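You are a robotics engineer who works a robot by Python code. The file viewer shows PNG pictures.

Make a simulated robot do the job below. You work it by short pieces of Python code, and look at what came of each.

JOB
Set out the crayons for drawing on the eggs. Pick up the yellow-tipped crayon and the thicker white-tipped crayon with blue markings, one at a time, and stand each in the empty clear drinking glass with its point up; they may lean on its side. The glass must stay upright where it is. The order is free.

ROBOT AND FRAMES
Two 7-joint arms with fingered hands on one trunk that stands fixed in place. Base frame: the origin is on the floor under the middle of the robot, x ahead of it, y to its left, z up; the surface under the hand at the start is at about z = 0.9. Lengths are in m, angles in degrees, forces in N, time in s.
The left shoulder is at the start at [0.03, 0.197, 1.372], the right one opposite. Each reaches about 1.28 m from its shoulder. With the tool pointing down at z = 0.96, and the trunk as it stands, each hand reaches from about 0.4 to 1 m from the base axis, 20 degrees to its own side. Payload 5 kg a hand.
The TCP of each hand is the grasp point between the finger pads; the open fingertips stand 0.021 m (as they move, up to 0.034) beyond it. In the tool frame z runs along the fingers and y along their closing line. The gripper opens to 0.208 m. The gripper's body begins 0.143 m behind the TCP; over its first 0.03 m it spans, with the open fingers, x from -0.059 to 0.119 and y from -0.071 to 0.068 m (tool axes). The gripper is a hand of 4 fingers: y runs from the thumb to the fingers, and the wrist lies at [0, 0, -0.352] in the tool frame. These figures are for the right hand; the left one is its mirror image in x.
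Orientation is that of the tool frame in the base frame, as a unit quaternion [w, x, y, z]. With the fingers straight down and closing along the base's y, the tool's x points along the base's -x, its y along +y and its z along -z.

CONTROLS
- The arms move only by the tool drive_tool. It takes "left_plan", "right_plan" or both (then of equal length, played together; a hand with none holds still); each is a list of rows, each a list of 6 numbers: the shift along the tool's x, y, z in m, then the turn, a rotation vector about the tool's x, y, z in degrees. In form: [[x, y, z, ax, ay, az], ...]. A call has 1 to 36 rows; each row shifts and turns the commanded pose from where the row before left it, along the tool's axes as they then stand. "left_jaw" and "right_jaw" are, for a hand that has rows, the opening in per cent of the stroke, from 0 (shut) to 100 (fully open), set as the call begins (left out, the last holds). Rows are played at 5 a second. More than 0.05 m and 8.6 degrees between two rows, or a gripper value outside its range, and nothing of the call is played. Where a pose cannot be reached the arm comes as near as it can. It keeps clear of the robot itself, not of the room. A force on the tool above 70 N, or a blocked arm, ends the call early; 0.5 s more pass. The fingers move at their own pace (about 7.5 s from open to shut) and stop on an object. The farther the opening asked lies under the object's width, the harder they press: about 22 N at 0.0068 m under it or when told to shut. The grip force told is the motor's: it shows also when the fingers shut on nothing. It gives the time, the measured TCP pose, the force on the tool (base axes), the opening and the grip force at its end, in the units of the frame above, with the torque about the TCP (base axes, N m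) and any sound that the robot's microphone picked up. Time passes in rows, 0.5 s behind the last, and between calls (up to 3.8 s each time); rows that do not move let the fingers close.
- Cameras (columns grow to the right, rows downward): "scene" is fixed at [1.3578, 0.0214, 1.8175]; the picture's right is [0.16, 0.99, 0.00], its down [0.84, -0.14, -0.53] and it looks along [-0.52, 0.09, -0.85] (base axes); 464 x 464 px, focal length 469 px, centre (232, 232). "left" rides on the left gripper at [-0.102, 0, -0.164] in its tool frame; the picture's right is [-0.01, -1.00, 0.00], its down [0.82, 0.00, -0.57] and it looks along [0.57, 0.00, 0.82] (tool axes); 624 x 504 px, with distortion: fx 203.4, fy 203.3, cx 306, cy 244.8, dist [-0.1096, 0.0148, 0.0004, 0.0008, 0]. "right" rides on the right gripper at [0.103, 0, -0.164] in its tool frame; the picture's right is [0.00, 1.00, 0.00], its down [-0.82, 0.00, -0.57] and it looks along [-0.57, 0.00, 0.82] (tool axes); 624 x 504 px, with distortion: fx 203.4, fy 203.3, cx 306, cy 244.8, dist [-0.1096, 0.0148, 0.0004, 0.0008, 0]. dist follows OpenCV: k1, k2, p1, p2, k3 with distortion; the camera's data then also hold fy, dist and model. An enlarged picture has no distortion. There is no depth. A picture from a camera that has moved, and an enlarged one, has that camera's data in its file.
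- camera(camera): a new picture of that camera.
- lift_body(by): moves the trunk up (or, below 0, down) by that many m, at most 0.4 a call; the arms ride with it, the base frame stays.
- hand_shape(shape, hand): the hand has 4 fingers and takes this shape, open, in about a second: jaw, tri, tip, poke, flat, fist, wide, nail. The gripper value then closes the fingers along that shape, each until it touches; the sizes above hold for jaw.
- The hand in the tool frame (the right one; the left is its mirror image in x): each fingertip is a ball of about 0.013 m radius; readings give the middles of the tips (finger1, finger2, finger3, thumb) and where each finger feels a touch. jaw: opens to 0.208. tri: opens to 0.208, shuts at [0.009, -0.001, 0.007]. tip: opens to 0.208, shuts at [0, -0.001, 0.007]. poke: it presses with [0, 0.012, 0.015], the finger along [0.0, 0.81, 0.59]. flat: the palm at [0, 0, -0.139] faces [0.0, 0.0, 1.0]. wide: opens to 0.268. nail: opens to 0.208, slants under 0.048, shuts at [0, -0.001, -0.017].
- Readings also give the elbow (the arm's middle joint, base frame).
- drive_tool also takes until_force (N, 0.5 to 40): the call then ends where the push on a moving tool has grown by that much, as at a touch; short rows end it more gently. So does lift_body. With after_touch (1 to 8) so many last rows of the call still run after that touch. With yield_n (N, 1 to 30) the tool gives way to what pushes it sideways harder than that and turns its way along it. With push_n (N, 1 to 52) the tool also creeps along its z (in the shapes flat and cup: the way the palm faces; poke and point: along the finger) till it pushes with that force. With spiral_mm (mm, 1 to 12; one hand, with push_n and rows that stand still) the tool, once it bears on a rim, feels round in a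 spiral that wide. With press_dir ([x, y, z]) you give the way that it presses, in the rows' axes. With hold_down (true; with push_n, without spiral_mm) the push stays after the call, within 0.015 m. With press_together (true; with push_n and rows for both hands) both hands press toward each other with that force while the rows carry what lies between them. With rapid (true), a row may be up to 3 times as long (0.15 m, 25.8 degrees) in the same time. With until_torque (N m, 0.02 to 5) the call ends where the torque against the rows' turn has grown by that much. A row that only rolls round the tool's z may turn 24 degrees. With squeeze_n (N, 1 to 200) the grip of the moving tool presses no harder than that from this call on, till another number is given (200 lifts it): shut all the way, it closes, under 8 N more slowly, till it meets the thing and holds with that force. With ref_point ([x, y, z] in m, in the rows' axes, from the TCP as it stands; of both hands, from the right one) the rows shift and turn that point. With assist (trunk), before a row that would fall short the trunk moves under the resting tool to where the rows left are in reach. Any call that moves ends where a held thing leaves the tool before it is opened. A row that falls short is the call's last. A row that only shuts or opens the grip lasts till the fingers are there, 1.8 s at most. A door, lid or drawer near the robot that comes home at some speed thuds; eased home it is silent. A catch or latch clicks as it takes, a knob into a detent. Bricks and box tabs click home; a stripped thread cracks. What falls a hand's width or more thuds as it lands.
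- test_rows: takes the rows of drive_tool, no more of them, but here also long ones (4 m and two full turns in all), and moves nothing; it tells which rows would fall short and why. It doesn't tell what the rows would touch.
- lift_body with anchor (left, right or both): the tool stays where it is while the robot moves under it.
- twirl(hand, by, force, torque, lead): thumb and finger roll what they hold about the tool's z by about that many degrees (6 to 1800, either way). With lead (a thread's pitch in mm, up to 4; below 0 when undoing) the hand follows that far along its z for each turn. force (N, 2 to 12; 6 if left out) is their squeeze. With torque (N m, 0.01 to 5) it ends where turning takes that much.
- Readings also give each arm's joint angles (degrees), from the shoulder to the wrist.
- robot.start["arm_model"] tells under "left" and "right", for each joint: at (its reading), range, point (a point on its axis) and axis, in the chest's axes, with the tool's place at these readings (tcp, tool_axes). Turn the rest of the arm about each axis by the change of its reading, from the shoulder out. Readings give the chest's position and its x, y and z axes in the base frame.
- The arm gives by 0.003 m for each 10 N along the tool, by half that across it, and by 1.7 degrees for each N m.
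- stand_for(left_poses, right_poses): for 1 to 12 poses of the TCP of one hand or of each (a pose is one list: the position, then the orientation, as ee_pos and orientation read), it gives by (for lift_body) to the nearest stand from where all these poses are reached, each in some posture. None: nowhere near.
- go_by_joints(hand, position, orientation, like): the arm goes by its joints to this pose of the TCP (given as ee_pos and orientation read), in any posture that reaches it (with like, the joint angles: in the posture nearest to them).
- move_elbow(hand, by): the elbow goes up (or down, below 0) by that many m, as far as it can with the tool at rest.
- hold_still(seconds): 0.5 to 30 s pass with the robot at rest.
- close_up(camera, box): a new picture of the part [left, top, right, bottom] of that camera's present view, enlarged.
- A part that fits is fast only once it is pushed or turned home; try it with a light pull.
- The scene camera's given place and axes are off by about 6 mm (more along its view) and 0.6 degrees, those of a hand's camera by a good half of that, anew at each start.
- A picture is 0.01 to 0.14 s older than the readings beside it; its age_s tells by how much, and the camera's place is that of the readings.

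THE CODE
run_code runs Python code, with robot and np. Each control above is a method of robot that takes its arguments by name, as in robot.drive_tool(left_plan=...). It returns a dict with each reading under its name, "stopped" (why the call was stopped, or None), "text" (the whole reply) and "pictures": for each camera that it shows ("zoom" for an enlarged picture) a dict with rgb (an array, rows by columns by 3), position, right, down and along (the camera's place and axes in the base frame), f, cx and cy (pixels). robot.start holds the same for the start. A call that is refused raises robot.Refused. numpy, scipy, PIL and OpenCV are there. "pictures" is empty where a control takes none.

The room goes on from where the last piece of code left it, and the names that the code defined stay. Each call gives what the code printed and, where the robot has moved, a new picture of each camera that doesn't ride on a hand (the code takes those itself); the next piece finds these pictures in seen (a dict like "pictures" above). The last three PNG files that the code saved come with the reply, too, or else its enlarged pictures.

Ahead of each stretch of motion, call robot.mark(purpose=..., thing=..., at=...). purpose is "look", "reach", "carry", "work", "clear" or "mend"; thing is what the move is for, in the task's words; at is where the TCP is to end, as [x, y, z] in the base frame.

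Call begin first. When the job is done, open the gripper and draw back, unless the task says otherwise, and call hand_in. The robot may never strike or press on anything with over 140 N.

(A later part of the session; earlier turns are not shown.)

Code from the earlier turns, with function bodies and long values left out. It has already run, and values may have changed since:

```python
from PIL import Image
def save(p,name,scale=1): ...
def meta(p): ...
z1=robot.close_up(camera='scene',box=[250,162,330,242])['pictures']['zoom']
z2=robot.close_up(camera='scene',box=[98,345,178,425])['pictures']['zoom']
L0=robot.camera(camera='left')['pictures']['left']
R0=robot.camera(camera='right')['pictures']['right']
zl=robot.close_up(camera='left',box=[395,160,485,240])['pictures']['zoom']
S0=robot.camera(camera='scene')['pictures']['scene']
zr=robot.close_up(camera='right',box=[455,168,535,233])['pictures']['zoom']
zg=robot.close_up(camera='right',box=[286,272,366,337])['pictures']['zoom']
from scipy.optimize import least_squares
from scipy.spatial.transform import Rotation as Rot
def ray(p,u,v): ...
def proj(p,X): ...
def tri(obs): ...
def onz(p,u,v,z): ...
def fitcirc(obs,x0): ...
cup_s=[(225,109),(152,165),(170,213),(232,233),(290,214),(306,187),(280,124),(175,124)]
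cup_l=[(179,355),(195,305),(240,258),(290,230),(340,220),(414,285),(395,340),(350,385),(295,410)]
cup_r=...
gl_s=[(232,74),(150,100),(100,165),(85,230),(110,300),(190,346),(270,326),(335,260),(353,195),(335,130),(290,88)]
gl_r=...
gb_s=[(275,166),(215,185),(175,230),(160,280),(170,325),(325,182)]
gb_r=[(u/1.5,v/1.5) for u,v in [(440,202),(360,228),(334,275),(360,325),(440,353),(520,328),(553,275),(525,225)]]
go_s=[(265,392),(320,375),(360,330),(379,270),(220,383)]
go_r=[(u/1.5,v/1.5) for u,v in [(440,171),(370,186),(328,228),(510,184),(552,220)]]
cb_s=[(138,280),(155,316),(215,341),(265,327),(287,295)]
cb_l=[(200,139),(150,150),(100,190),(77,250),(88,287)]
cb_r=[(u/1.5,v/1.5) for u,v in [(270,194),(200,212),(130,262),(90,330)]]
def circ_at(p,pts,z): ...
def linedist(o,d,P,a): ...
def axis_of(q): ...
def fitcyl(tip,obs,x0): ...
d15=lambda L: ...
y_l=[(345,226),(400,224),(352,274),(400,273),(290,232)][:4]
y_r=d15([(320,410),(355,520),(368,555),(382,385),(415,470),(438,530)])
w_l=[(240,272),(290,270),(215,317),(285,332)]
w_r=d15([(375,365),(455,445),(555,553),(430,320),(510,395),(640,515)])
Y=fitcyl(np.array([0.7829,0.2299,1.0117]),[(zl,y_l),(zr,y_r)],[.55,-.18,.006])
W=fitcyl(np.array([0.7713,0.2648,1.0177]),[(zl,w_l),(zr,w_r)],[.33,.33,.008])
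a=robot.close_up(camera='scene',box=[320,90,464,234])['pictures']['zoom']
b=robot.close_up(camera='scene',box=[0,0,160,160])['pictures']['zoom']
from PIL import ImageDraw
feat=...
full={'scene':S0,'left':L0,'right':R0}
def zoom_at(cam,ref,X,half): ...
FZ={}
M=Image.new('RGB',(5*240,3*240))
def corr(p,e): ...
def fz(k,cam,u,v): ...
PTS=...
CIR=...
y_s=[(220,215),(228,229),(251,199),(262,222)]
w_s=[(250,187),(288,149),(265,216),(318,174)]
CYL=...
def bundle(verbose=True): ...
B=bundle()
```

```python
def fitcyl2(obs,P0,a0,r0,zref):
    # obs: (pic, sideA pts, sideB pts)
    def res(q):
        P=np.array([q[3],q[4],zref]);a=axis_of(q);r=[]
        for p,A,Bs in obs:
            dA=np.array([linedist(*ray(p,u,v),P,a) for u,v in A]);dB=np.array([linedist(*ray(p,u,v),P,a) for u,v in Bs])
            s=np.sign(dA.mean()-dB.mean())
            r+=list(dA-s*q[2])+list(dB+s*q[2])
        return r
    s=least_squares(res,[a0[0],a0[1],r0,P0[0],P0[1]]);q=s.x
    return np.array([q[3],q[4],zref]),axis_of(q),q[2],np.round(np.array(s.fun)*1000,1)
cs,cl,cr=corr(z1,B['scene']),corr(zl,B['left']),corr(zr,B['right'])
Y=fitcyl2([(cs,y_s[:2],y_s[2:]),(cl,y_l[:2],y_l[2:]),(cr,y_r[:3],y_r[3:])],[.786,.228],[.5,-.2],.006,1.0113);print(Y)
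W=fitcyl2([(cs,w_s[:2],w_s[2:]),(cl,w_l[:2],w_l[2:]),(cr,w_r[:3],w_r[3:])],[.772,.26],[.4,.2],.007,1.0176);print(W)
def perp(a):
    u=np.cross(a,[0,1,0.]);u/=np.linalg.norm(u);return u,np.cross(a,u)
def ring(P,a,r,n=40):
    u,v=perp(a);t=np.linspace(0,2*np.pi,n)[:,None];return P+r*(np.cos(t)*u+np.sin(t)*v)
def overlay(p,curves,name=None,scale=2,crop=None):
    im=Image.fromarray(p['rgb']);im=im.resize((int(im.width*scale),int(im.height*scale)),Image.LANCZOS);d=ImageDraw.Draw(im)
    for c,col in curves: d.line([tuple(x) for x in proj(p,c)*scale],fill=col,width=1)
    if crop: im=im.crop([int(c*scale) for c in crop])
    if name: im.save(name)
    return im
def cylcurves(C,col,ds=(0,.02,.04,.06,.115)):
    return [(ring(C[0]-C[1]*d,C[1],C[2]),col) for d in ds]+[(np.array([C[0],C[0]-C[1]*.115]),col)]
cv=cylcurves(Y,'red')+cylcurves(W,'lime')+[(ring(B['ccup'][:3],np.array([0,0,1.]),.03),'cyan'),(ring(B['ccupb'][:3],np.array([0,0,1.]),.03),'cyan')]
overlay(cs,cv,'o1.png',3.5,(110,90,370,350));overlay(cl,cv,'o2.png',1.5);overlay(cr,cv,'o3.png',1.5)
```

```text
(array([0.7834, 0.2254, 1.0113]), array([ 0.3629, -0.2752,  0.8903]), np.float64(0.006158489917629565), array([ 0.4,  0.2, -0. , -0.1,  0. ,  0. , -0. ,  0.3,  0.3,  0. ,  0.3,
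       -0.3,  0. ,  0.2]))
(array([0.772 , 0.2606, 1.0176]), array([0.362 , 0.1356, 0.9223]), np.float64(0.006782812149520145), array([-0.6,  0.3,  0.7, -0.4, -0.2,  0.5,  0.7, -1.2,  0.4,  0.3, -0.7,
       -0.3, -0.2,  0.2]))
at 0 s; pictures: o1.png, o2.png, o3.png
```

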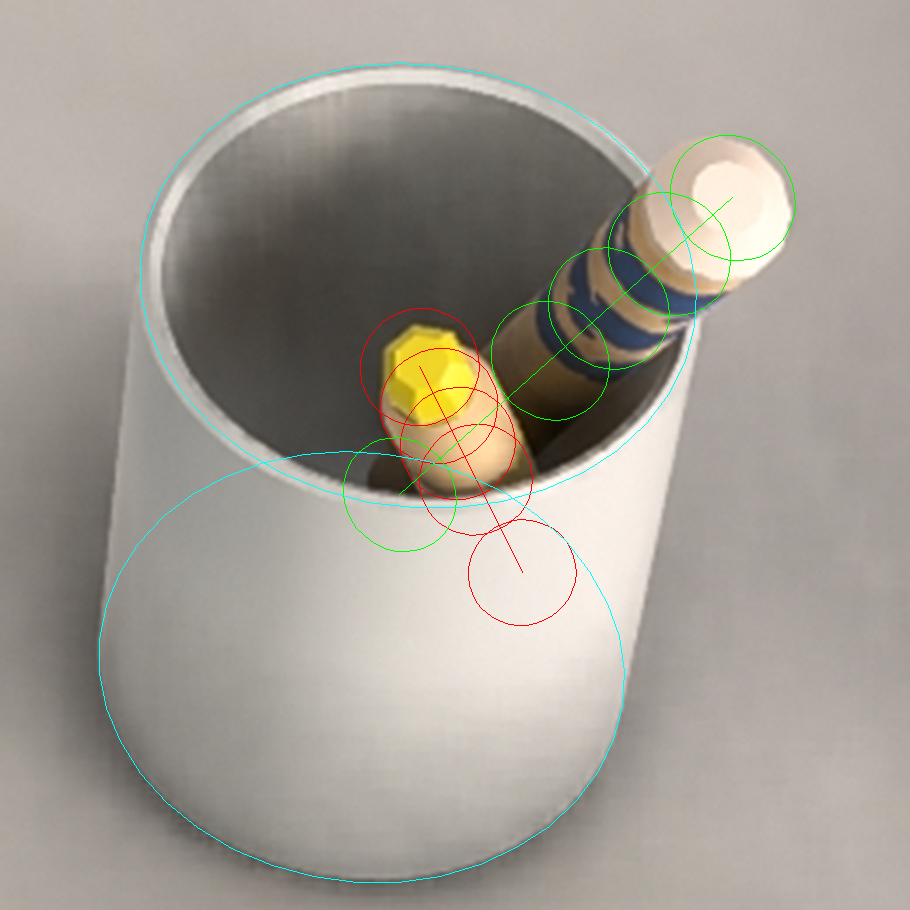

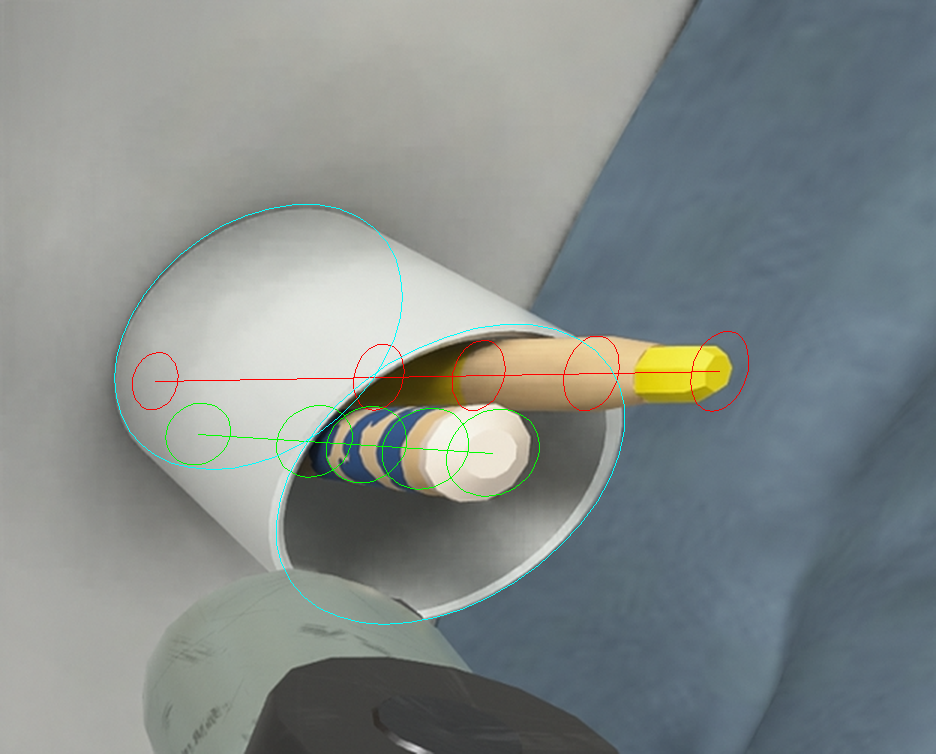

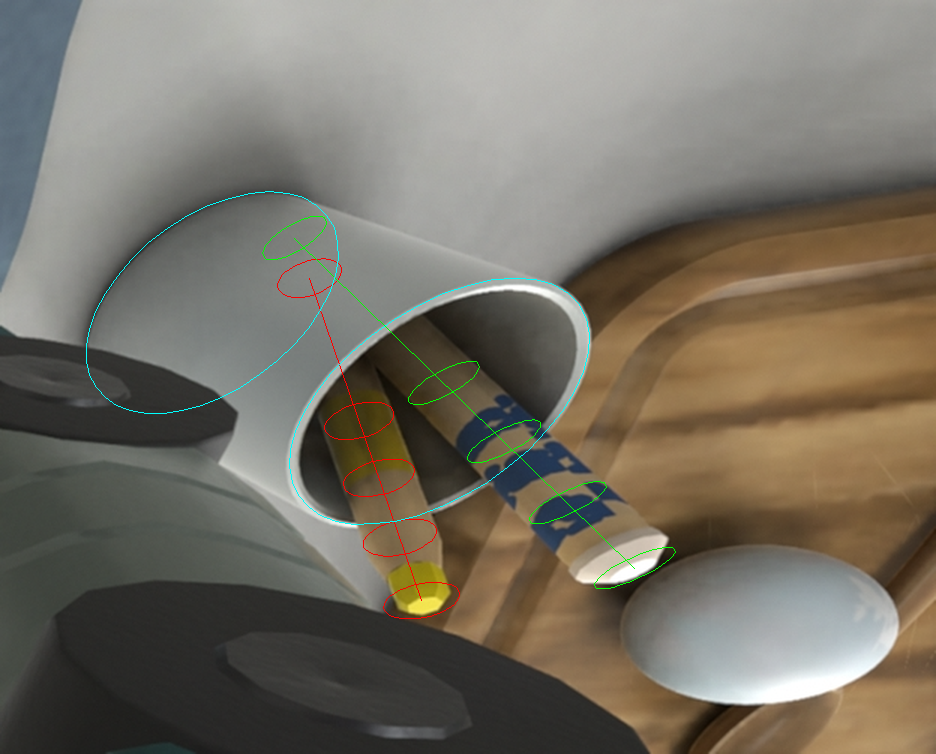

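```python
CYL['yt']=(CYL['yt'][0],[.408,-.309,.0061])
B=bundle()
cb=corr(b,B['scene'])
def onx(p,u,v,x):
    o,d=ray(p,u,v);return o+d*(x-o[0])/d[0]
tcpR=np.array(robot.start['right_ee_pos'])
for n,(u,v),dx in (('base',(445,450),.053),('mid',(688,618),.053),('dist',(783,738),.051),('tip',(810,785),.0362),('thumbtip',(60,795),0),('th_dist',(25,748),.014),('th_mid',(25,620),.016)):
    X=onx(cb,u/2,v/2,tcpR[0]+dx)-tcpR;print(n,X[1],-X[2])
def q2R(q): return Rot.from_quat([q[1],q[2],q[3],q[0]]).as_matrix()
def R2q(R):
    q=Rot.from_matrix(R).as_quat();return [float(q[3]),float(q[0]),float(q[1]),float(q[2])]
def unit(v): v=np.array(v,float);return v/np.linalg.norm(v)
def graspR(ax,az,alpha):
    h=np.array([np.cos(np.radians(az)),np.sin(np.radians(az)),0]);h[2]=-(h[:2]@ax[:2])/ax[2];y=unit(h)
    z=-ax*np.cos(np.radians(alpha))+np.cross(y,ax)*np.sin(np.radians(alpha))
    return np.c_[np.cross(y,z),y,z]
for th in (35,40,45,50):
    R=graspR(np.array([0,0,1.]),74,th)
    print(th,robot.stand_for(left_poses=[[1.112,-.116,1.02]+R2q(R),[1.112,-.116,1.14]+R2q(R)])['text'])
```

```text
c1 [ 0.9274 -0.0575  0.9038] 0.4
c2 [0.9095 0.1811 0.9063] 0.4
c3 [0.5943 0.1604 0.9024] 0.2
c4 [ 0.6164 -0.0598  0.9086] 0.5
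yt [0.7835 0.2261 1.0087] 0.6
wt [0.7717 0.2614 1.0144] 0.7
gr [0.8858 0.5016 0.9761] 0.1
cup [0.7487 0.2366 0.9753 0.0303] 1.1
cupb [0.7491 0.237  0.9025 0.03  ] 0.5
gl [ 1.1133 -0.118   0.9937  0.0394] 1.0
glf [ 1.1127 -0.1181  0.9142  0.0324] 1.3
glb [ 1.1132 -0.1181  0.9041  0.0351] 0.6
axis yt [ 0.3699 -0.2683  0.8895] 0.006220912554441196 0.9
axis wt [0.3647 0.1322 0.9217] 0.00683644396335188 2.6
scene [-0.0023 -0.0019  0.011 ] [ 0.2906 -0.6492  0.1398]
left [-0.0016  0.0003 -0.0038] [ 0.0485 -0.0366 -0.0702]
right [-0.0011  0.0002  0.0022] [ 0.0576 -0.2967 -0.0883]
base 0.047900414815772965 -0.1445210127516543
mid 0.09636896167675846 -0.07960943770763285
dist 0.11340828292903718 -0.028106427860392635
tip 0.11592760249899602 0.007340326968180433
thumbtip -0.11534408872347474 0.008212782413775876
th_dist -0.1107841123648397 -0.025463423386038908
th_mid -0.0903732384553409 -0.07450725690759885
35 by: None
40 by: None
45 by: None
50 by: 0.0
at 0 s; pictures: scene
```

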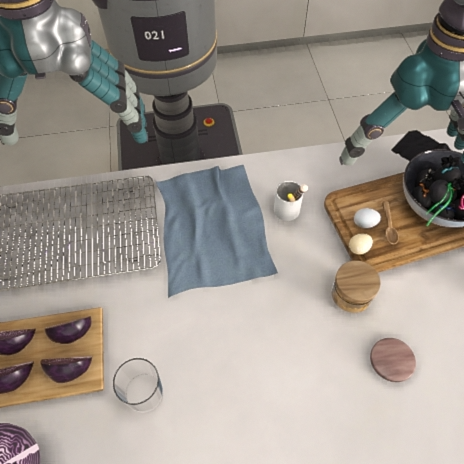

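```python
def rows_between(poses):
    rows=[]
    for (p0,R0_),(p1,R1) in zip(poses[:-1],poses[1:]):
        rows.append([float(v) for v in np.r_[R0_.T@(p1-p0),np.degrees(Rot.from_matrix(R0_.T@R1).as_rotvec())]])
    return rows
def pose(r,h='left'): return np.array(r[h+'_ee_pos']),q2R(r[h+'_orientation'])
for h,azs in (('left',(60,74,90)),('right',(94,))):
  for az in azs:
    for th in (35,40,44,47,50,55):
        R=graspR(np.array([0,0,1.]),az,th)
        print(h,az,th,[robot.stand_for(**{h+'_poses':[[1.113,-.118,z]+R2q(R)]})['text'] for z in (1.01,1.12)])
for th in (40,45,50):
    R=graspR(np.array([0,0,1.]),74,th)
    print(th,robot.test_rows(left_plan=rows_between([pose(robot.start),(np.array([.8,.23,1.12]),graspR(np.array([0,0,1.]),60,20)),(np.array([1.113,-.118,1.12]),R),(np.array([1.113,-.118,1.01]),R)]))['text'])
```

```text
left 60 35 ['by: None', 'by: None']
left 60 40 ['by: None', 'by: None']
left 60 44 ['by: None', 'by: None']
left 60 47 ['by: None', 'by: None']
left 60 50 ['by: -0.1', 'by: 0.0']
left 60 55 ['by: -0.1', 'by: 0.0']
left 74 35 ['by: None', 'by: None']
left 74 40 ['by: None', 'by: None']
left 74 44 ['by: None', 'by: None']
left 74 47 ['by: -0.1', 'by: 0.0']
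left 74 50 ['by: -0.1', 'by: 0.0']
left 74 55 ['by: -0.1', 'by: 0.0']
left 90 35 ['by: None', 'by: None']
left 90 40 ['by: None', 'by: None']
left 90 44 ['by: None', 'by: None']
left 90 47 ['by: None', 'by: None']
left 90 50 ['by: -0.1', 'by: 0.0']
left 90 55 ['by: -0.2', 'by: 0.0']
right 94 35 ['by: None', 'by: None']
right 94 40 ['by: 0.0', 'by: 0.0']
right 94 44 ['by: 0.0', 'by: 0.0']
right 94 47 ['by: -0.1', 'by: 0.0']
right 94 50 ['by: -0.1', 'by: 0.0']
right 94 55 ['by: -0.1', 'by: 0.0']
40 every row is in reach
left fingertips at the last pose, as now bent (base frame): [[1.177, -0.016, 1.03], [1.15, -0.009, 1.006], [1.123, -0.001, 0.982], [1.084, -0.236, 1.008]]
45 every row is in reach
left fingertips at the last pose, as now bent (base frame): [[1.176, -0.016, 1.033], [1.151, -0.009, 1.007], [1.126, -0.002, 0.98], [1.084, -0.236, 1.008]]
50 every row is in reach
left fingertips at the last pose, as now bent (base frame): [[1.174, -0.015, 1.036], [1.151, -0.009, 1.007], [1.128, -0.002, 0.979], [1.084, -0.236, 1.008]]
at 0 s; pictures: scene
```

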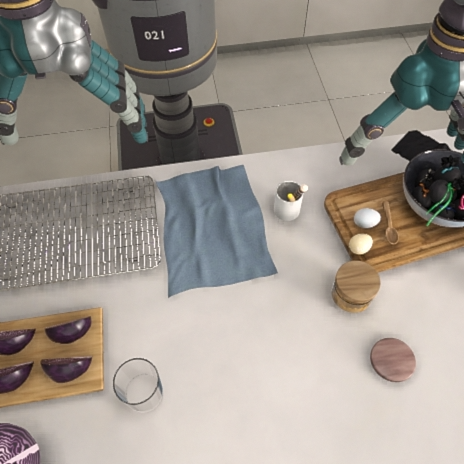

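```python
def finger(ytip,ztip=.008):
    Ls=np.array([.081,.054,.036]);b0=np.array([.048,-.1445])
    def fk(q):
        an=np.array([q[0],q[0]-q[1],q[0]-1.75*q[1]])
        return b0+np.vstack([[0,0],np.cumsum(np.c_[Ls*np.sin(an),Ls*np.cos(an)],0)])
    s=least_squares(lambda q:fk(q)[-1]-[ytip,ztip],[.2,.5]);return fk(s.x)
def handpts(w):
    J=finger(w/2+.013);out=[]
    for sg in (1,-1):
        for (A_,B_,r0,r1) in ((J[3],J[2],.013,.017),(J[2],J[1],.017,.02)):
            for t in np.linspace(0,1,12):
                q=A_+(B_-A_)*t;out.append([0,sg*q[0]-.001,q[1]-(.002 if sg<0 else 0),r0+(r1-r0)*t])
    return np.array(out)
def segd(P,A_,B_):
    d=B_-A_;t=np.clip((P-A_)@d/(d@d),0,1);return np.linalg.norm(P-A_-t[:,None]*d,axis=1)
def rimd(P,c,wall=.002):
    r=np.hypot(P[:,0]-c[0],P[:,1]-c[1]);dr=np.maximum(np.abs(r-(c[3]-wall/2))-wall/2,0);return np.hypot(dr,np.maximum(P[:,2]-c[2],0))
PIN=np.array([0,-.001,.007])
yt,ya=B['pyt'],axis_of(B['yyt']);wt,wa=B['pwt'],axis_of(B['ywt'])
print(finger(.019))
HP={w:handpts(w) for w in (.012,.02,.03)}
for az in (10,20,30,40,50):
    for al in (30,40,45):
        R=graspR(ya,az,al);p=yt-ya*.019-R@PIN;o=[]
        for w,H in HP.items():
            P=p+H[:,:3]@R.T
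            o+=[(segd(P,wt-wa*.003,wt-wa*.11)-H[:,3]-.008).min(),(rimd(P,B['ccup'])-H[:,3]).min()]
        print(az,al,'z',R[:,2],'yz %.2f'%R[2,1],np.round(np.array(o)*1000,1))
```

```text
[[ 0.048  -0.1445]
 [ 0.0666 -0.0657]
 [ 0.0461 -0.0157]
 [ 0.019   0.008 ]]
10 30 z [-0.2928 -0.2424 -0.925 ] yz -0.34 [10.   4.5 11.6  7.2 14.1 11. ]
10 40 z [-0.2479 -0.4047 -0.8802] yz -0.34 [ 9.8  4.6 11.4  7.2 14.  11.1]
10 45 z [-0.2225 -0.4816 -0.8477] yz -0.34 [ 9.6  4.6 11.3  7.3 13.9 11.1]
20 30 z [-0.2113 -0.2205 -0.9522] yz -0.28 [12.8  4.7 14.8  7.3 17.7 11. ]
20 40 z [-0.1431 -0.3766 -0.9153] yz -0.28 [12.6  4.8 14.7  7.4 17.6 11.1]
20 45 z [-0.1073 -0.4506 -0.8862] yz -0.28 [12.6  4.8 14.6  7.4 17.5 11.1]
30 30 z [-0.1302 -0.1826 -0.9745] yz -0.20 [13.9  4.9 15.9  7.3 18.9 10.8]
30 40 z [-0.0389 -0.3279 -0.9439] yz -0.20 [14.   5.  16.1  7.4 19.1 10.9]
30 45 z [ 0.0073 -0.3971 -0.9178] yz -0.20 [14.   5.  16.1  7.4 19.1 11. ]
40 30 z [-0.0533 -0.1287 -0.9903] yz -0.12 [10.7  5.  12.3  7.3 14.8  8.3]
40 40 z [ 0.0599 -0.2586 -0.9641] yz -0.12 [10.2  5.1 12.2  7.3 14.9  8.3]
40 45 z [ 0.1161 -0.3208 -0.94  ] yz -0.12 [ 9.7  5.2 12.   7.4 14.8  8.3]
50 30 z [ 0.0152 -0.0601 -0.9981] yz -0.04 [ 5.9  5.2  7.7  5.4 10.   5.4]
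50 40 z [ 0.148  -0.1704 -0.9742] yz -0.04 [4.5 5.3 6.6 5.3 9.5 5.4]
50 45 z [ 0.213  -0.2238 -0.9511] yz -0.04 [3.8 5.4 6.1 5.3 9.1 5.4]
at 0 s; pictures: none, as the robot has not moved
```

```python
Rg=graspR(ya,35,43);pg=yt-ya*.019-Rg@PIN
robot.mark(purpose='reach',thing='yellow-tipped crayon',at=[float(v) for v in pg])
r=robot.hand_shape(shape='tip',hand='left');print(r['text'])
print(pg,Rg)
print('tips at grasp',pg+np.array(r['left_fingertips'])@Rg.T)
L1=robot.camera(camera='left')['pictures']['left']; save(L1,'l1.png',1.5)
```

```text
clock: 0.9
left_ee_pos: [0.7772, 0.4603, 1.1044]
left_orientation: [-0.001, 0.0, 1.0, 0.0]
left_ft_force: [0.6, 0.8, 0.5]
left_moment: [0.03, 0.01, 0.04]
left_gripper_width: 0.2079
left_gripper_force: 0.0
left_shape: tip
left_fingertips: [[-0.0377, 0.1631, -0.019], [-0.0005, 0.1168, 0.0076], [0.0373, 0.1627, -0.0194], [-0.0004, -0.1203, 0.0061]]
left_joint angles: [8.5, 43.1, -13.2, 72.8, -11.7, 59.0, 77.8]
left_elbow: [0.3823, 0.3659, 1.653]
right_ee_pos: [0.6977, -0.172, 1.1951]
right_orientation: [-0.001, 0.0, 1.0, -0.001]
right_ft_force: [0.0, 0.5, -0.1]
right_moment: [-0.03, 0.0, 0.0]
right_gripper_width: 0.208
right_gripper_force: 0.0
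right_shape: jaw
right_fingertips: [[0.0373, 0.1165, 0.0089], [-0.0008, 0.1162, 0.0092], [-0.0362, 0.1167, 0.0085], [-0.0006, -0.119, 0.0061]]
right_joint angles: [1.1, 31.8, 11.5, 94.9, -30.1, 60.7, -64.6]
right_elbow: [0.3188, -0.3233, 1.7352]
trunk travel left (down, up): [-0.225, 0.265]
chest position: [0.006, 0.0006, 1.3697]
chest axes: [[1.0, 0.0, -0.0045], [0.0, 1.0, -0.0008], [0.0045, 0.0008, 1.0]]
[0.777  0.2341 0.9982] [[-0.5878  0.8079  0.0423]
 [ 0.7532  0.5657 -0.3356]
 [-0.2951 -0.1654 -0.941 ]]
tips at grasp [[0.9302 0.3043 1.0002]
 [0.872  0.2972 0.9719]
 [0.8857 0.3607 0.9785]
 [0.6803 0.1637 1.0125]]
at 1 s; pictures: scene, l1.png
```

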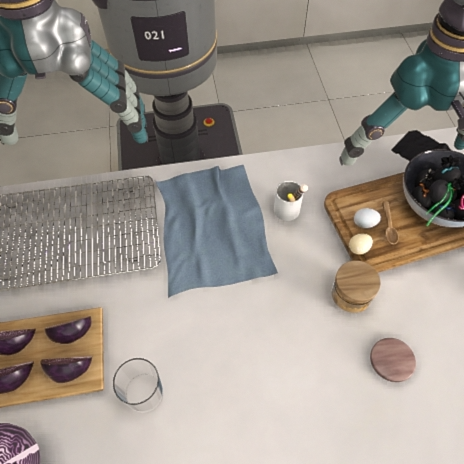

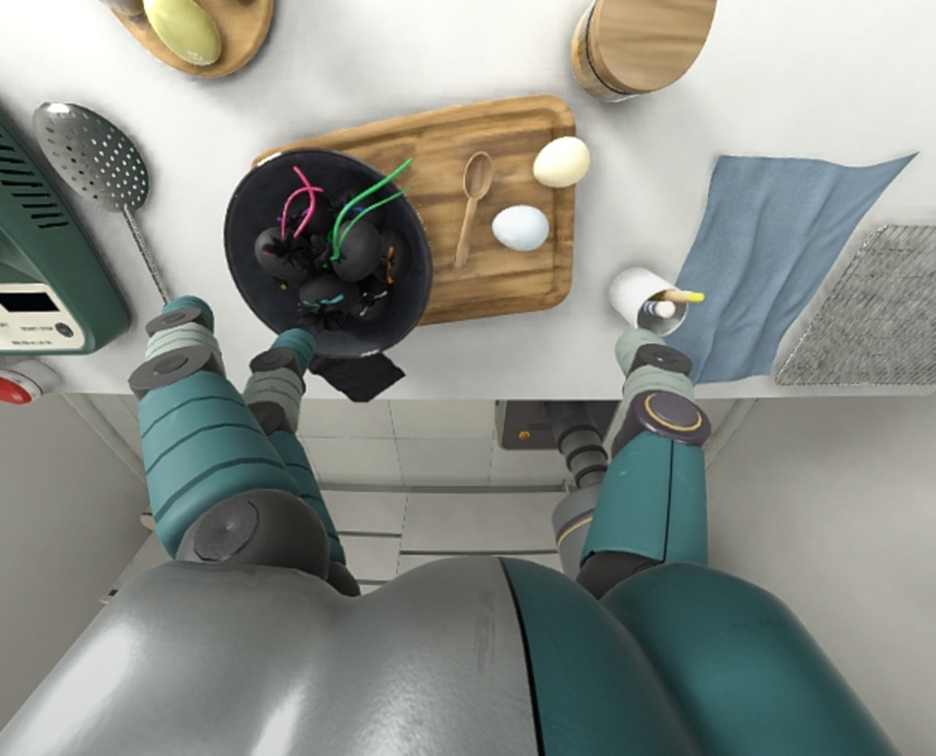

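```python
es=robot.close_up(camera='scene',box=[300,200,420,320])['pictures']['zoom']; save(es,'es.png',2)
el=robot.close_up(camera='left',box=[310,0,500,175])['pictures']['zoom']; save(el,'el.png',1.5);print(el['rgb'].shape)
```

```text
(503, 624, 3)
at 1 s; pictures: es.png, el.png
```

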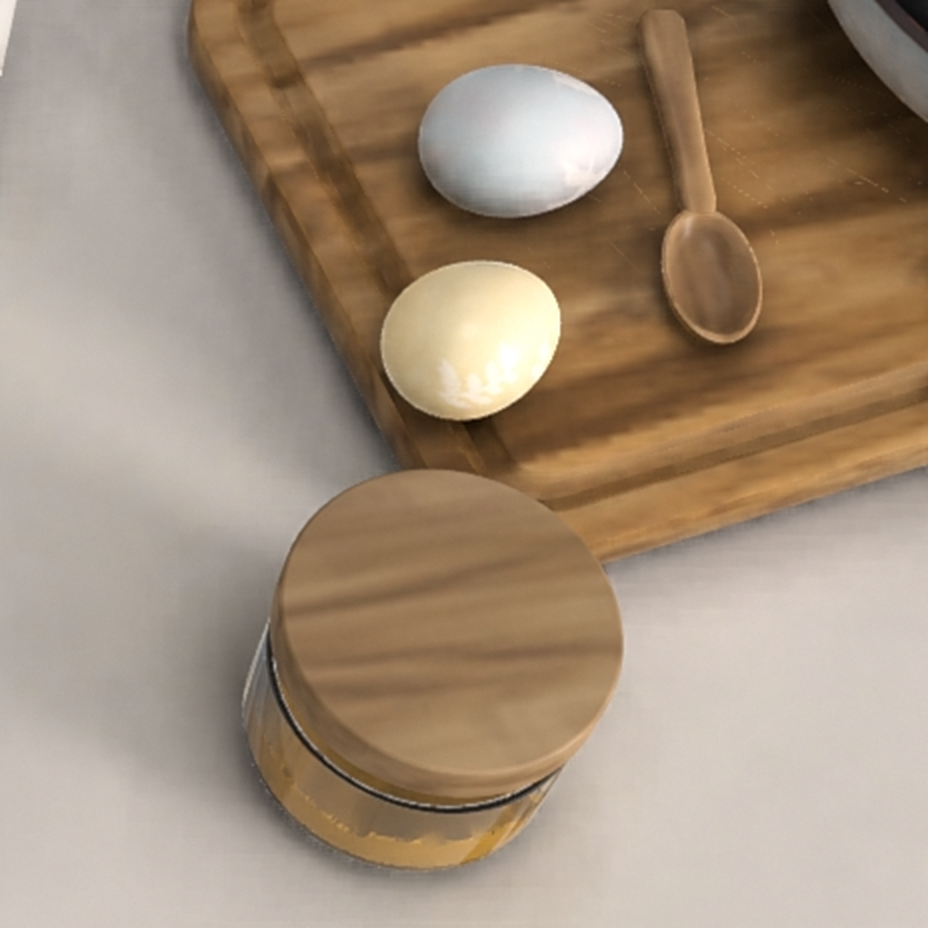

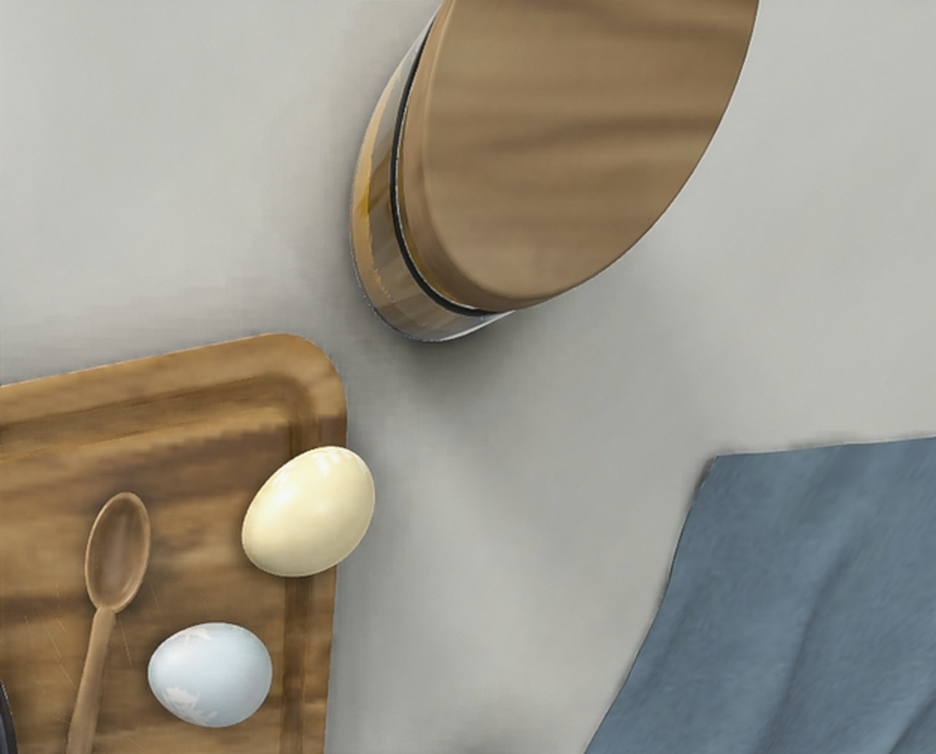

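```python
ces,cel=corr(es,B['scene']),corr(el,B['left'])
E1,_=tri([(ces,471/2,340/2),(cel,308/1.5,512/1.5)]);print(E1,_)
E2,_=tri([(ces,520/2,140/2),(cel,210/1.5,675/1.5)]);print(E2,_)
print('egg r',77/2/es['f']*np.linalg.norm(E1-es['position']))
JAR,_=fitcirc([(ces,[(u/2,v/2) for u,v in [(430,469),(330,500),(281,595),(330,715),(470,772),(590,720),(623,640),(560,520)]]),(cel,d15([(757,10),(725,130),(650,232),(530,297),(460,268),(424,160),(445,40)]))],[.98,.32,.98,.04]);print(JAR,_)
def jard(P): 
    return np.hypot(np.maximum(np.hypot(P[:,0]-JAR[0],P[:,1]-JAR[1])-JAR[3],0),np.maximum(P[:,2]-JAR[2],0))
SP=np.array([[-0.0377, 0.1631, -0.019],[0.0373, 0.1627, -0.0194]])
def spare(p,R):
    P=p+SP@R.T
    return [min(np.linalg.norm(P-E,axis=1).min() for E in (E1,E2))-.022-.013,jard(P).min()-.013]
for az in (35,40,43,46):
    for al in (38,43,48):
        R=graspR(ya,az,al);p=yt-ya*.019-R@PIN;o=[]
        for w,H in HP.items():
            dd=[0] if w<.03 else np.linspace(0,.06,13)
            o+=[min((segd(p-R[:,2]*d+H[:,:3]@R.T,wt-wa*.004,wt-wa*.11)-H[:,3]-.008).min() for d in dd),(rimd(p+H[:,:3]@R.T,B['ccup'])-H[:,3]).min()]
        print(az,al,'z',R[:,2],np.round(np.array(o+spare(p,R))*1000,1))
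```

```text
[0.8872 0.3651 0.9412] [array([ 0.0003,  0.0003, -0.0001]), array([-0.0003, -0.0003,  0.0001])]
[0.8259 0.3982 0.9426] [array([ 0.0001,  0.    , -0.    ]), array([-0.0001, -0.    ,  0.    ])]
egg r 0.02233726673510308
[0.9845 0.3196 0.9794 0.0427] 0.0016151596446480967
35 38 z [-0.0091 -0.2687 -0.9632] [12.4  5.  14.3  7.3  9.1 10.   6.3  9.6]
35 43 z [ 0.0423 -0.3356 -0.941 ] [12.2  5.1 14.3  7.4  7.3 10.   2.6 12. ]
35 48 z [ 0.0934 -0.4    -0.9117] [11.9  5.1 14.2  7.4  5.5 10.  -1.1 14.3]
40 38 z [ 0.0373 -0.2331 -0.9717] [10.3  5.1 12.3  7.3  6.5  8.3 14.9 17.3]
40 43 z [ 0.0937 -0.2962 -0.9505] [ 9.9  5.2 12.1  7.4  4.6  8.3 11.8 20.4]
40 48 z [ 0.1494 -0.357  -0.9221] [ 9.5  5.2 11.8  7.4  2.7  8.3  8.5 23.3]
43 38 z [ 0.064  -0.2095 -0.9757] [ 8.8  5.2 10.9  7.2  4.9  7.4 21.9 23.3]
43 43 z [ 0.1232 -0.2701 -0.9549] [ 8.3  5.2 10.5  7.2  3.1  7.4 19.  26.6]
43 48 z [ 0.1816 -0.3286 -0.9269] [ 7.8  5.3 10.1  7.2  1.1  7.3 16.1 29.8]
46 38 z [ 0.0895 -0.1844 -0.9788] [ 7.2  5.2  9.3  6.4  3.3  6.5 29.6 30.2]
46 43 z [ 0.1515 -0.2422 -0.9583] [ 6.6  5.3  8.8  6.4  1.5  6.5 27.1 33.7]
46 48 z [ 0.2124 -0.2982 -0.9306] [ 5.9  5.3  8.3  6.4 -0.5  6.4 24.4 37.2]
at 1 s; pictures: none, as the robot has not moved
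```

```python
from scipy.spatial.transform import Slerp
from scipy.special import comb
def ease(t): return t*t*(3-2*t)
def bez(ctrl,s):
    n=len(ctrl)-1;return sum(comb(n,i)*s**i*(1-s)**(n-i)*np.array(c) for i,c in enumerate(ctrl))
def slerp(Ra,Rb,s): return Ra@Rot.from_rotvec(Rot.from_matrix(Ra.T@Rb).as_rotvec()*s).as_matrix()
def path(ctrl,Ra,Rb,n,rs=(0,1)):
    ss=np.linspace(0,1,400);P=np.array([bez(ctrl,s) for s in ss]);l=np.r_[0,np.cumsum(np.linalg.norm(np.diff(P,axis=0),axis=1))];l/=l[-1]
    out=[]
    for t in np.linspace(0,1,n+1):
        e=ease(t);f=np.clip((t-rs[0])/(rs[1]-rs[0]),0,1)
        out.append((bez(ctrl,np.interp(e,l,ss)),slerp(Ra,Rb,ease(f))))
    return out
def show(r):
    print('\n'.join(l for l in r['text'].split('\n') if not l.startswith(('right_','chest axes'))));print('stopped',r['stopped'])
cmd=pose(r)
def go(poses,**kw):
    global cmd,r
    rows=rows_between(poses)
    r=robot.drive_tool(left_plan=rows,**kw);cmd=poses[-1];show(r)
    p,R=pose(r);print('err',p-cmd[0],np.degrees(Rot.from_matrix(R@cmd[1].T).as_rotvec()))
    return r
Rg=graspR(ya,41,41);pg=yt-ya*.019-Rg@PIN
app=unit(.6*ya-.4*Rg[:,2]);pre=pg+app*.06
P=path([cmd[0],pre+app*.04+[0,.03,0],pre],cmd[1],Rg,24,(0,.92))
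t=robot.test_rows(left_plan=rows_between(P+[(pg,Rg)]))['text'];print(t)
if t.startswith('every row'):
    robot.mark(purpose='reach',thing='yellow-tipped crayon',at=[float(v) for v in pg])
    go(P,left_jaw=14)
    L2=robot.camera(camera='left')['pictures']['left']; save(L2,'l2.png',1.5)
    zz=zoom_at('left',L2,yt,60);save(zz,'zz.png',1.5)
```

```text
every row is in reach
left fingertips at the last pose, as now bent (base frame): [[0.921, 0.317, 1.009], [0.865, 0.306, 0.979], [0.873, 0.37, 0.99], [0.687, 0.152, 1.008]]
clock: 6.8
left_ee_pos: [0.788, 0.2298, 1.0595]
left_orientation: [0.092, 0.403, 0.905, -0.104]
left_ft_force: [0.4, 0.8, -0.2]
left_moment: [0.0, -0.02, -0.03]
left_gripper_width: 0.029
left_gripper_force: 0.0
left_shape: tip
left_fingertips: [[-0.0365, 0.1642, -0.0197], [0.0003, 0.0269, 0.009], [0.0371, 0.1653, -0.0201], [0.0001, -0.0312, 0.006]]
left_joint angles: [11.4, 43.7, 4.8, 85.6, -10.5, 45.7, 40.0]
left_elbow: [0.3861, 0.3674, 1.6478]
left joints allow a turn about the tool's z of: [240.0, -180.0]
trunk travel left (down, up): [-0.225, 0.265]
chest position: [0.0055, -0.0002, 1.3708]
stopped None
err [-0.0008 -0.0003  0.0025] [ 0.0342 -0.0663  0.1563]
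at 7 s; pictures: scene, l2.png, zz.png
```

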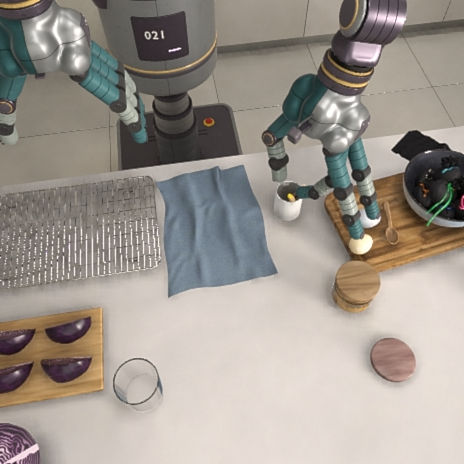

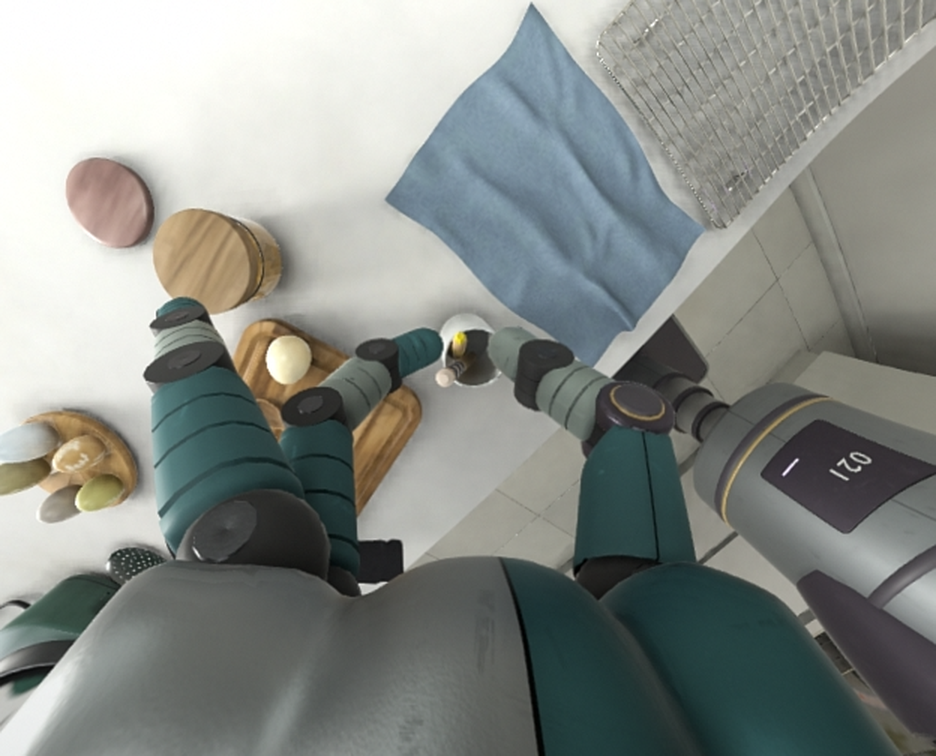

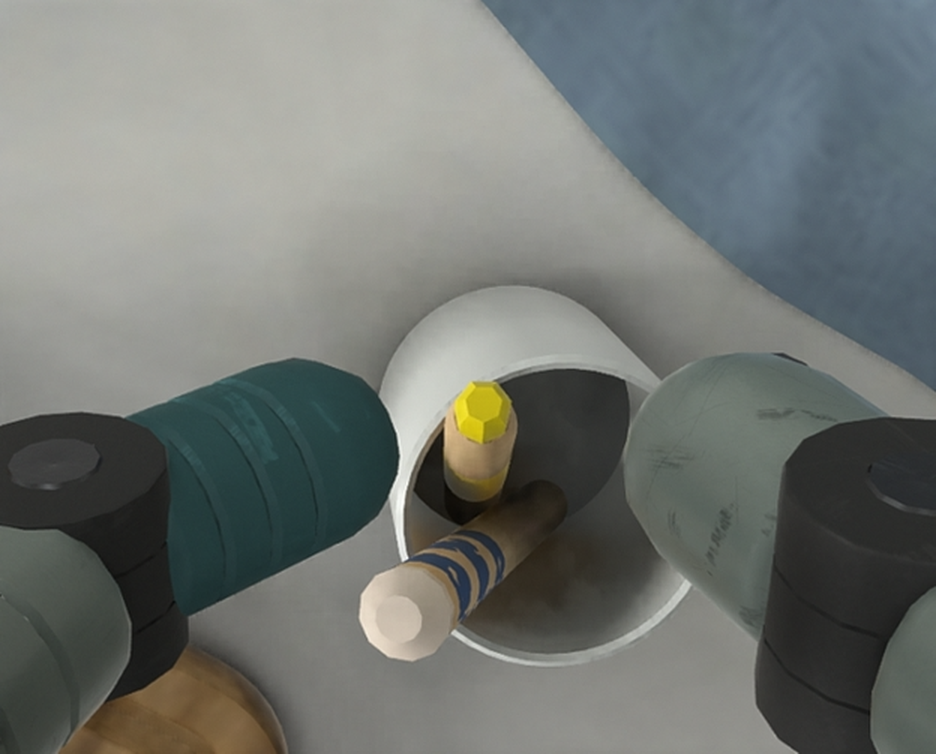

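```python
M=Image.new('RGB',(4*240,240))
for i,k in enumerate(['c1','c2','c3','c4']):
    X=B['p'+k];p=zoom_at('left',L2,X,52)
    u,v=proj(p,X)[0];u=int(u)-120;v=int(v)-120
    FZ[k,'left2']=(p,u-i*240,v)
    M.paste(Image.fromarray(p['rgb']).crop((u,v,u+240,v+240)),(i*240,0))
M.save('m.png')
def tips(r):
    p,R=pose(r);return p+np.array(r['left_fingertips'])@R.T
def sph(p,c,rad=.013):
    d=c-p['position'];n=np.linalg.norm(d);return ring(c-d*(rad/n)**2,d/n,rad*np.sqrt(1-(rad/n)**2))
T2=tips(r);r2=r
def model_curves(): return cylcurves((B['pyt'],axis_of(B['yyt']),.0062),'red',(0,.019,.04))+cylcurves((B['pwt'],axis_of(B['ywt']),.0072),'lime',(0,.02,.04,.115))+[(ring(B['ccup'][:3],np.array([0,0,1.]),B['ccup'][3]),'cyan')]
c=corr(zz,B['left']);overlay(c,model_curves()+[(sph(c,T2[1]),'yellow'),(sph(c,T2[3]),'yellow')],'o1.png',3,(160,170,560,460))
s2=robot.close_up(camera='scene',box=[255,145,335,225])['pictures']['zoom']
r2z=robot.close_up(camera='right',box=[465,165,565,245])['pictures']['zoom']
M=Image.new('RGB',(696+936,756))
c=corr(s2,B['scene']);M.paste(overlay(c,model_curves()+[(sph(c,T2[1]),'yellow'),(sph(c,T2[3]),'yellow')],None,1.5),(0,0))
c=corr(r2z,B['right']);M.paste(overlay(c,model_curves()+[(sph(c,T2[1]),'yellow'),(sph(c,T2[3]),'yellow')],None,1.5),(696,0))
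M.save('o2.png')
```

```text
at 7 s; pictures: m.png, o1.png, o2.png
```

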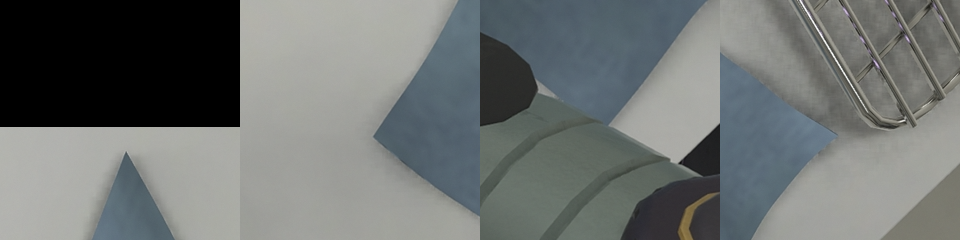

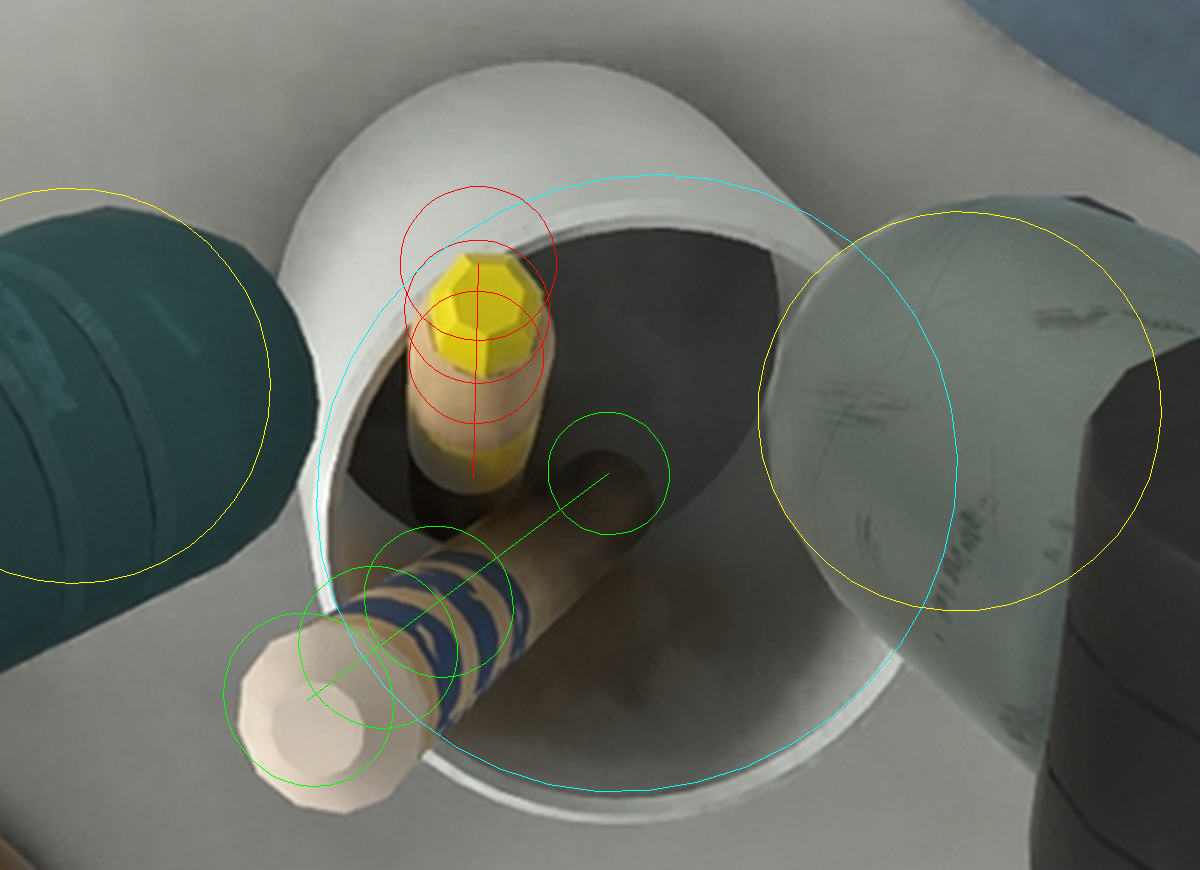

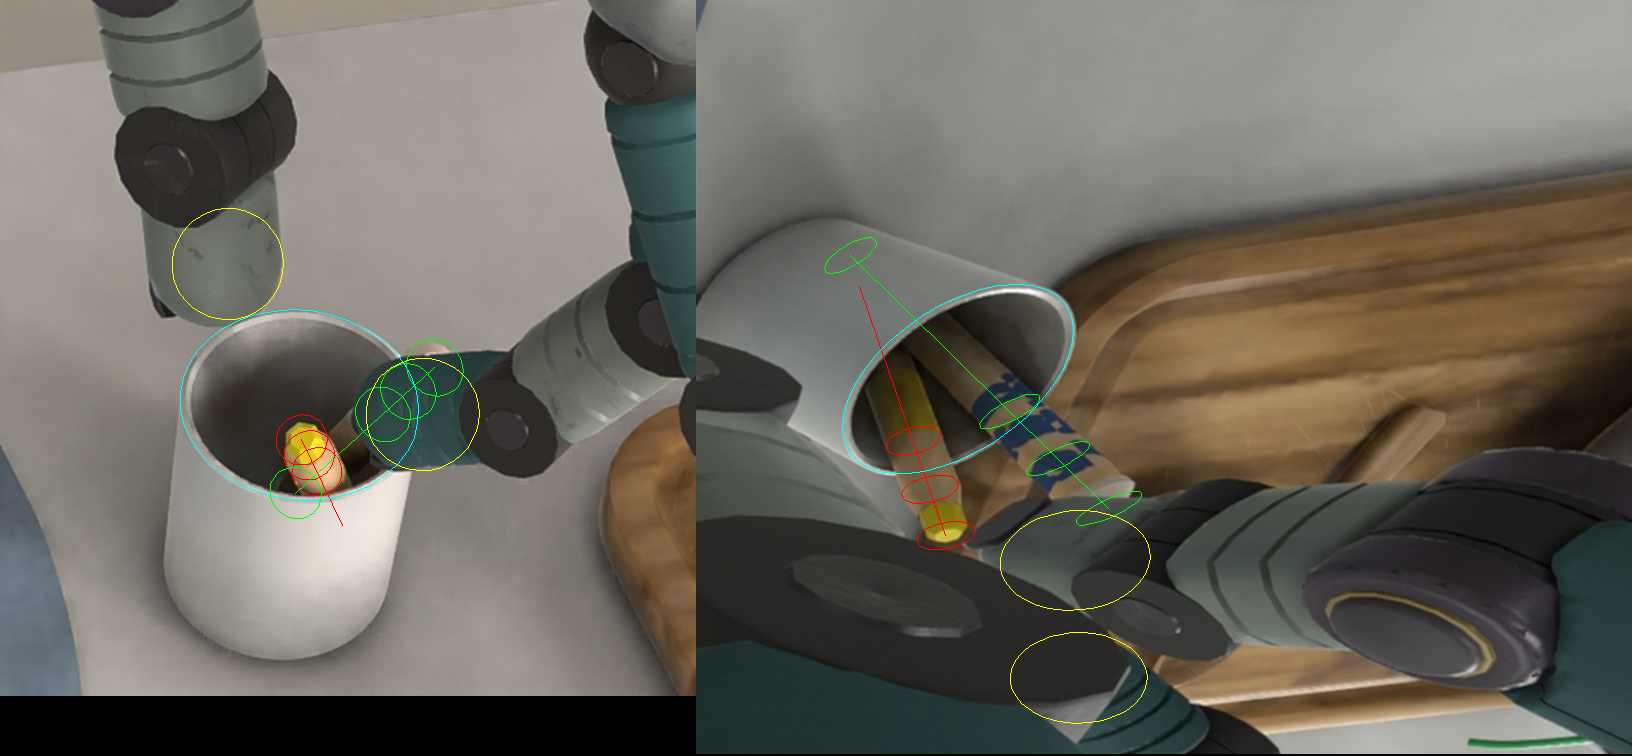

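```python
o1=lambda L:[(160+u/3,170+v/3) for u,v in L]
def fz2(k,u,v):
    p,du,dv=FZ[k,'left2'];return ('left',p,u+du,v+dv)
PTS['c1'].append(fz2('c1',126,151));PTS['c2'].append(fz2('c2',372,137));PTS['c4'].append(fz2('c4',837,133))
PTS['yt'].append(('left',zz,*o1([(487,295)])[0]));PTS['wt'].append(('left',zz,*o1([(317,729)])[0]))
CIR['cup'][0].append(('left',zz,o1([(650,196),(530,220),(400,305),(325,440),(312,540),(322,605),(450,771),(620,825),(780,787),(895,670),(790,225)])))
CIR['cupb'][0].append(('left',zz,o1([(550,61),(420,92),(320,180),(283,262),(660,85)])))
CYL['yt'][0].append(('left',zz,o1([(408,380),(407,440),(548,385),(533,450)])))
CYL['wt'][0].append(('left',zz,o1([(370,587),(470,525),(470,705),(560,610)])))
B0=B;B=bundle()
c=corr(zz,B['left']);overlay(c,model_curves()+[(sph(c,T2[1]),'yellow'),(sph(c,T2[3]),'yellow')],'o1.png',3,(120,170,560,460))
p2,R2=pose(r2)
for Bx in (B0,B):
    c=corr(zz,Bx['left'])
    for (u,v) in o1([(318,408),(767,400)]):
        o,d=ray(c,u,v);o=R2.T@(o-p2);d=R2.T@d;print('pad in tool',o-d*o[0]/d[0])
print('yellow grasp pt in tool',R2.T@(B['pyt']-.019*axis_of(B['yyt'])-p2))
```

```text
c1 [ 0.9265 -0.0539  0.9045] 0.9
c2 [0.9093 0.1842 0.9072] 0.6
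c3 [0.595  0.1636 0.9028] 0.5
c4 [ 0.617  -0.056   0.9098] 0.7
yt [0.7818 0.2281 1.009 ] 4.1
wt [0.7718 0.264  1.0144] 1.1
gr [0.886  0.5033 0.9784] 0.5
cup [0.749  0.2395 0.9758 0.0304] 1.8
cupb [0.7492 0.2399 0.9031 0.0298] 0.8
gl [ 1.1122 -0.1143  0.994   0.0393] 1.1
glf [ 1.1116 -0.1144  0.9147  0.0323] 1.4
glb [ 1.1122 -0.1143  0.9046  0.035 ] 0.6
axis yt [ 0.2604 -0.3473  0.9009] 0.005877587080421131 10.6
axis wt [0.3633 0.13   0.9226] 0.006771773879789442 2.3
scene [ 0.0003 -0.0046  0.0126] [ 0.2011 -0.5937  0.1399]
left [-0.0041 -0.0008 -0.0034] [-0.0619  0.0108 -0.0121]
right [ 0.0031 -0.0009  0.0034] [-0.034  -0.3036 -0.0256]
pad in tool [0.     0.0106 0.006 ]
pad in tool [ 0.     -0.0188  0.0073]
pad in tool [0.     0.0129 0.0074]
pad in tool [ 0.     -0.0166  0.0086]
yellow grasp pt in tool [0.0277 0.0026 0.0628]
at 7 s; pictures: o1.png
```

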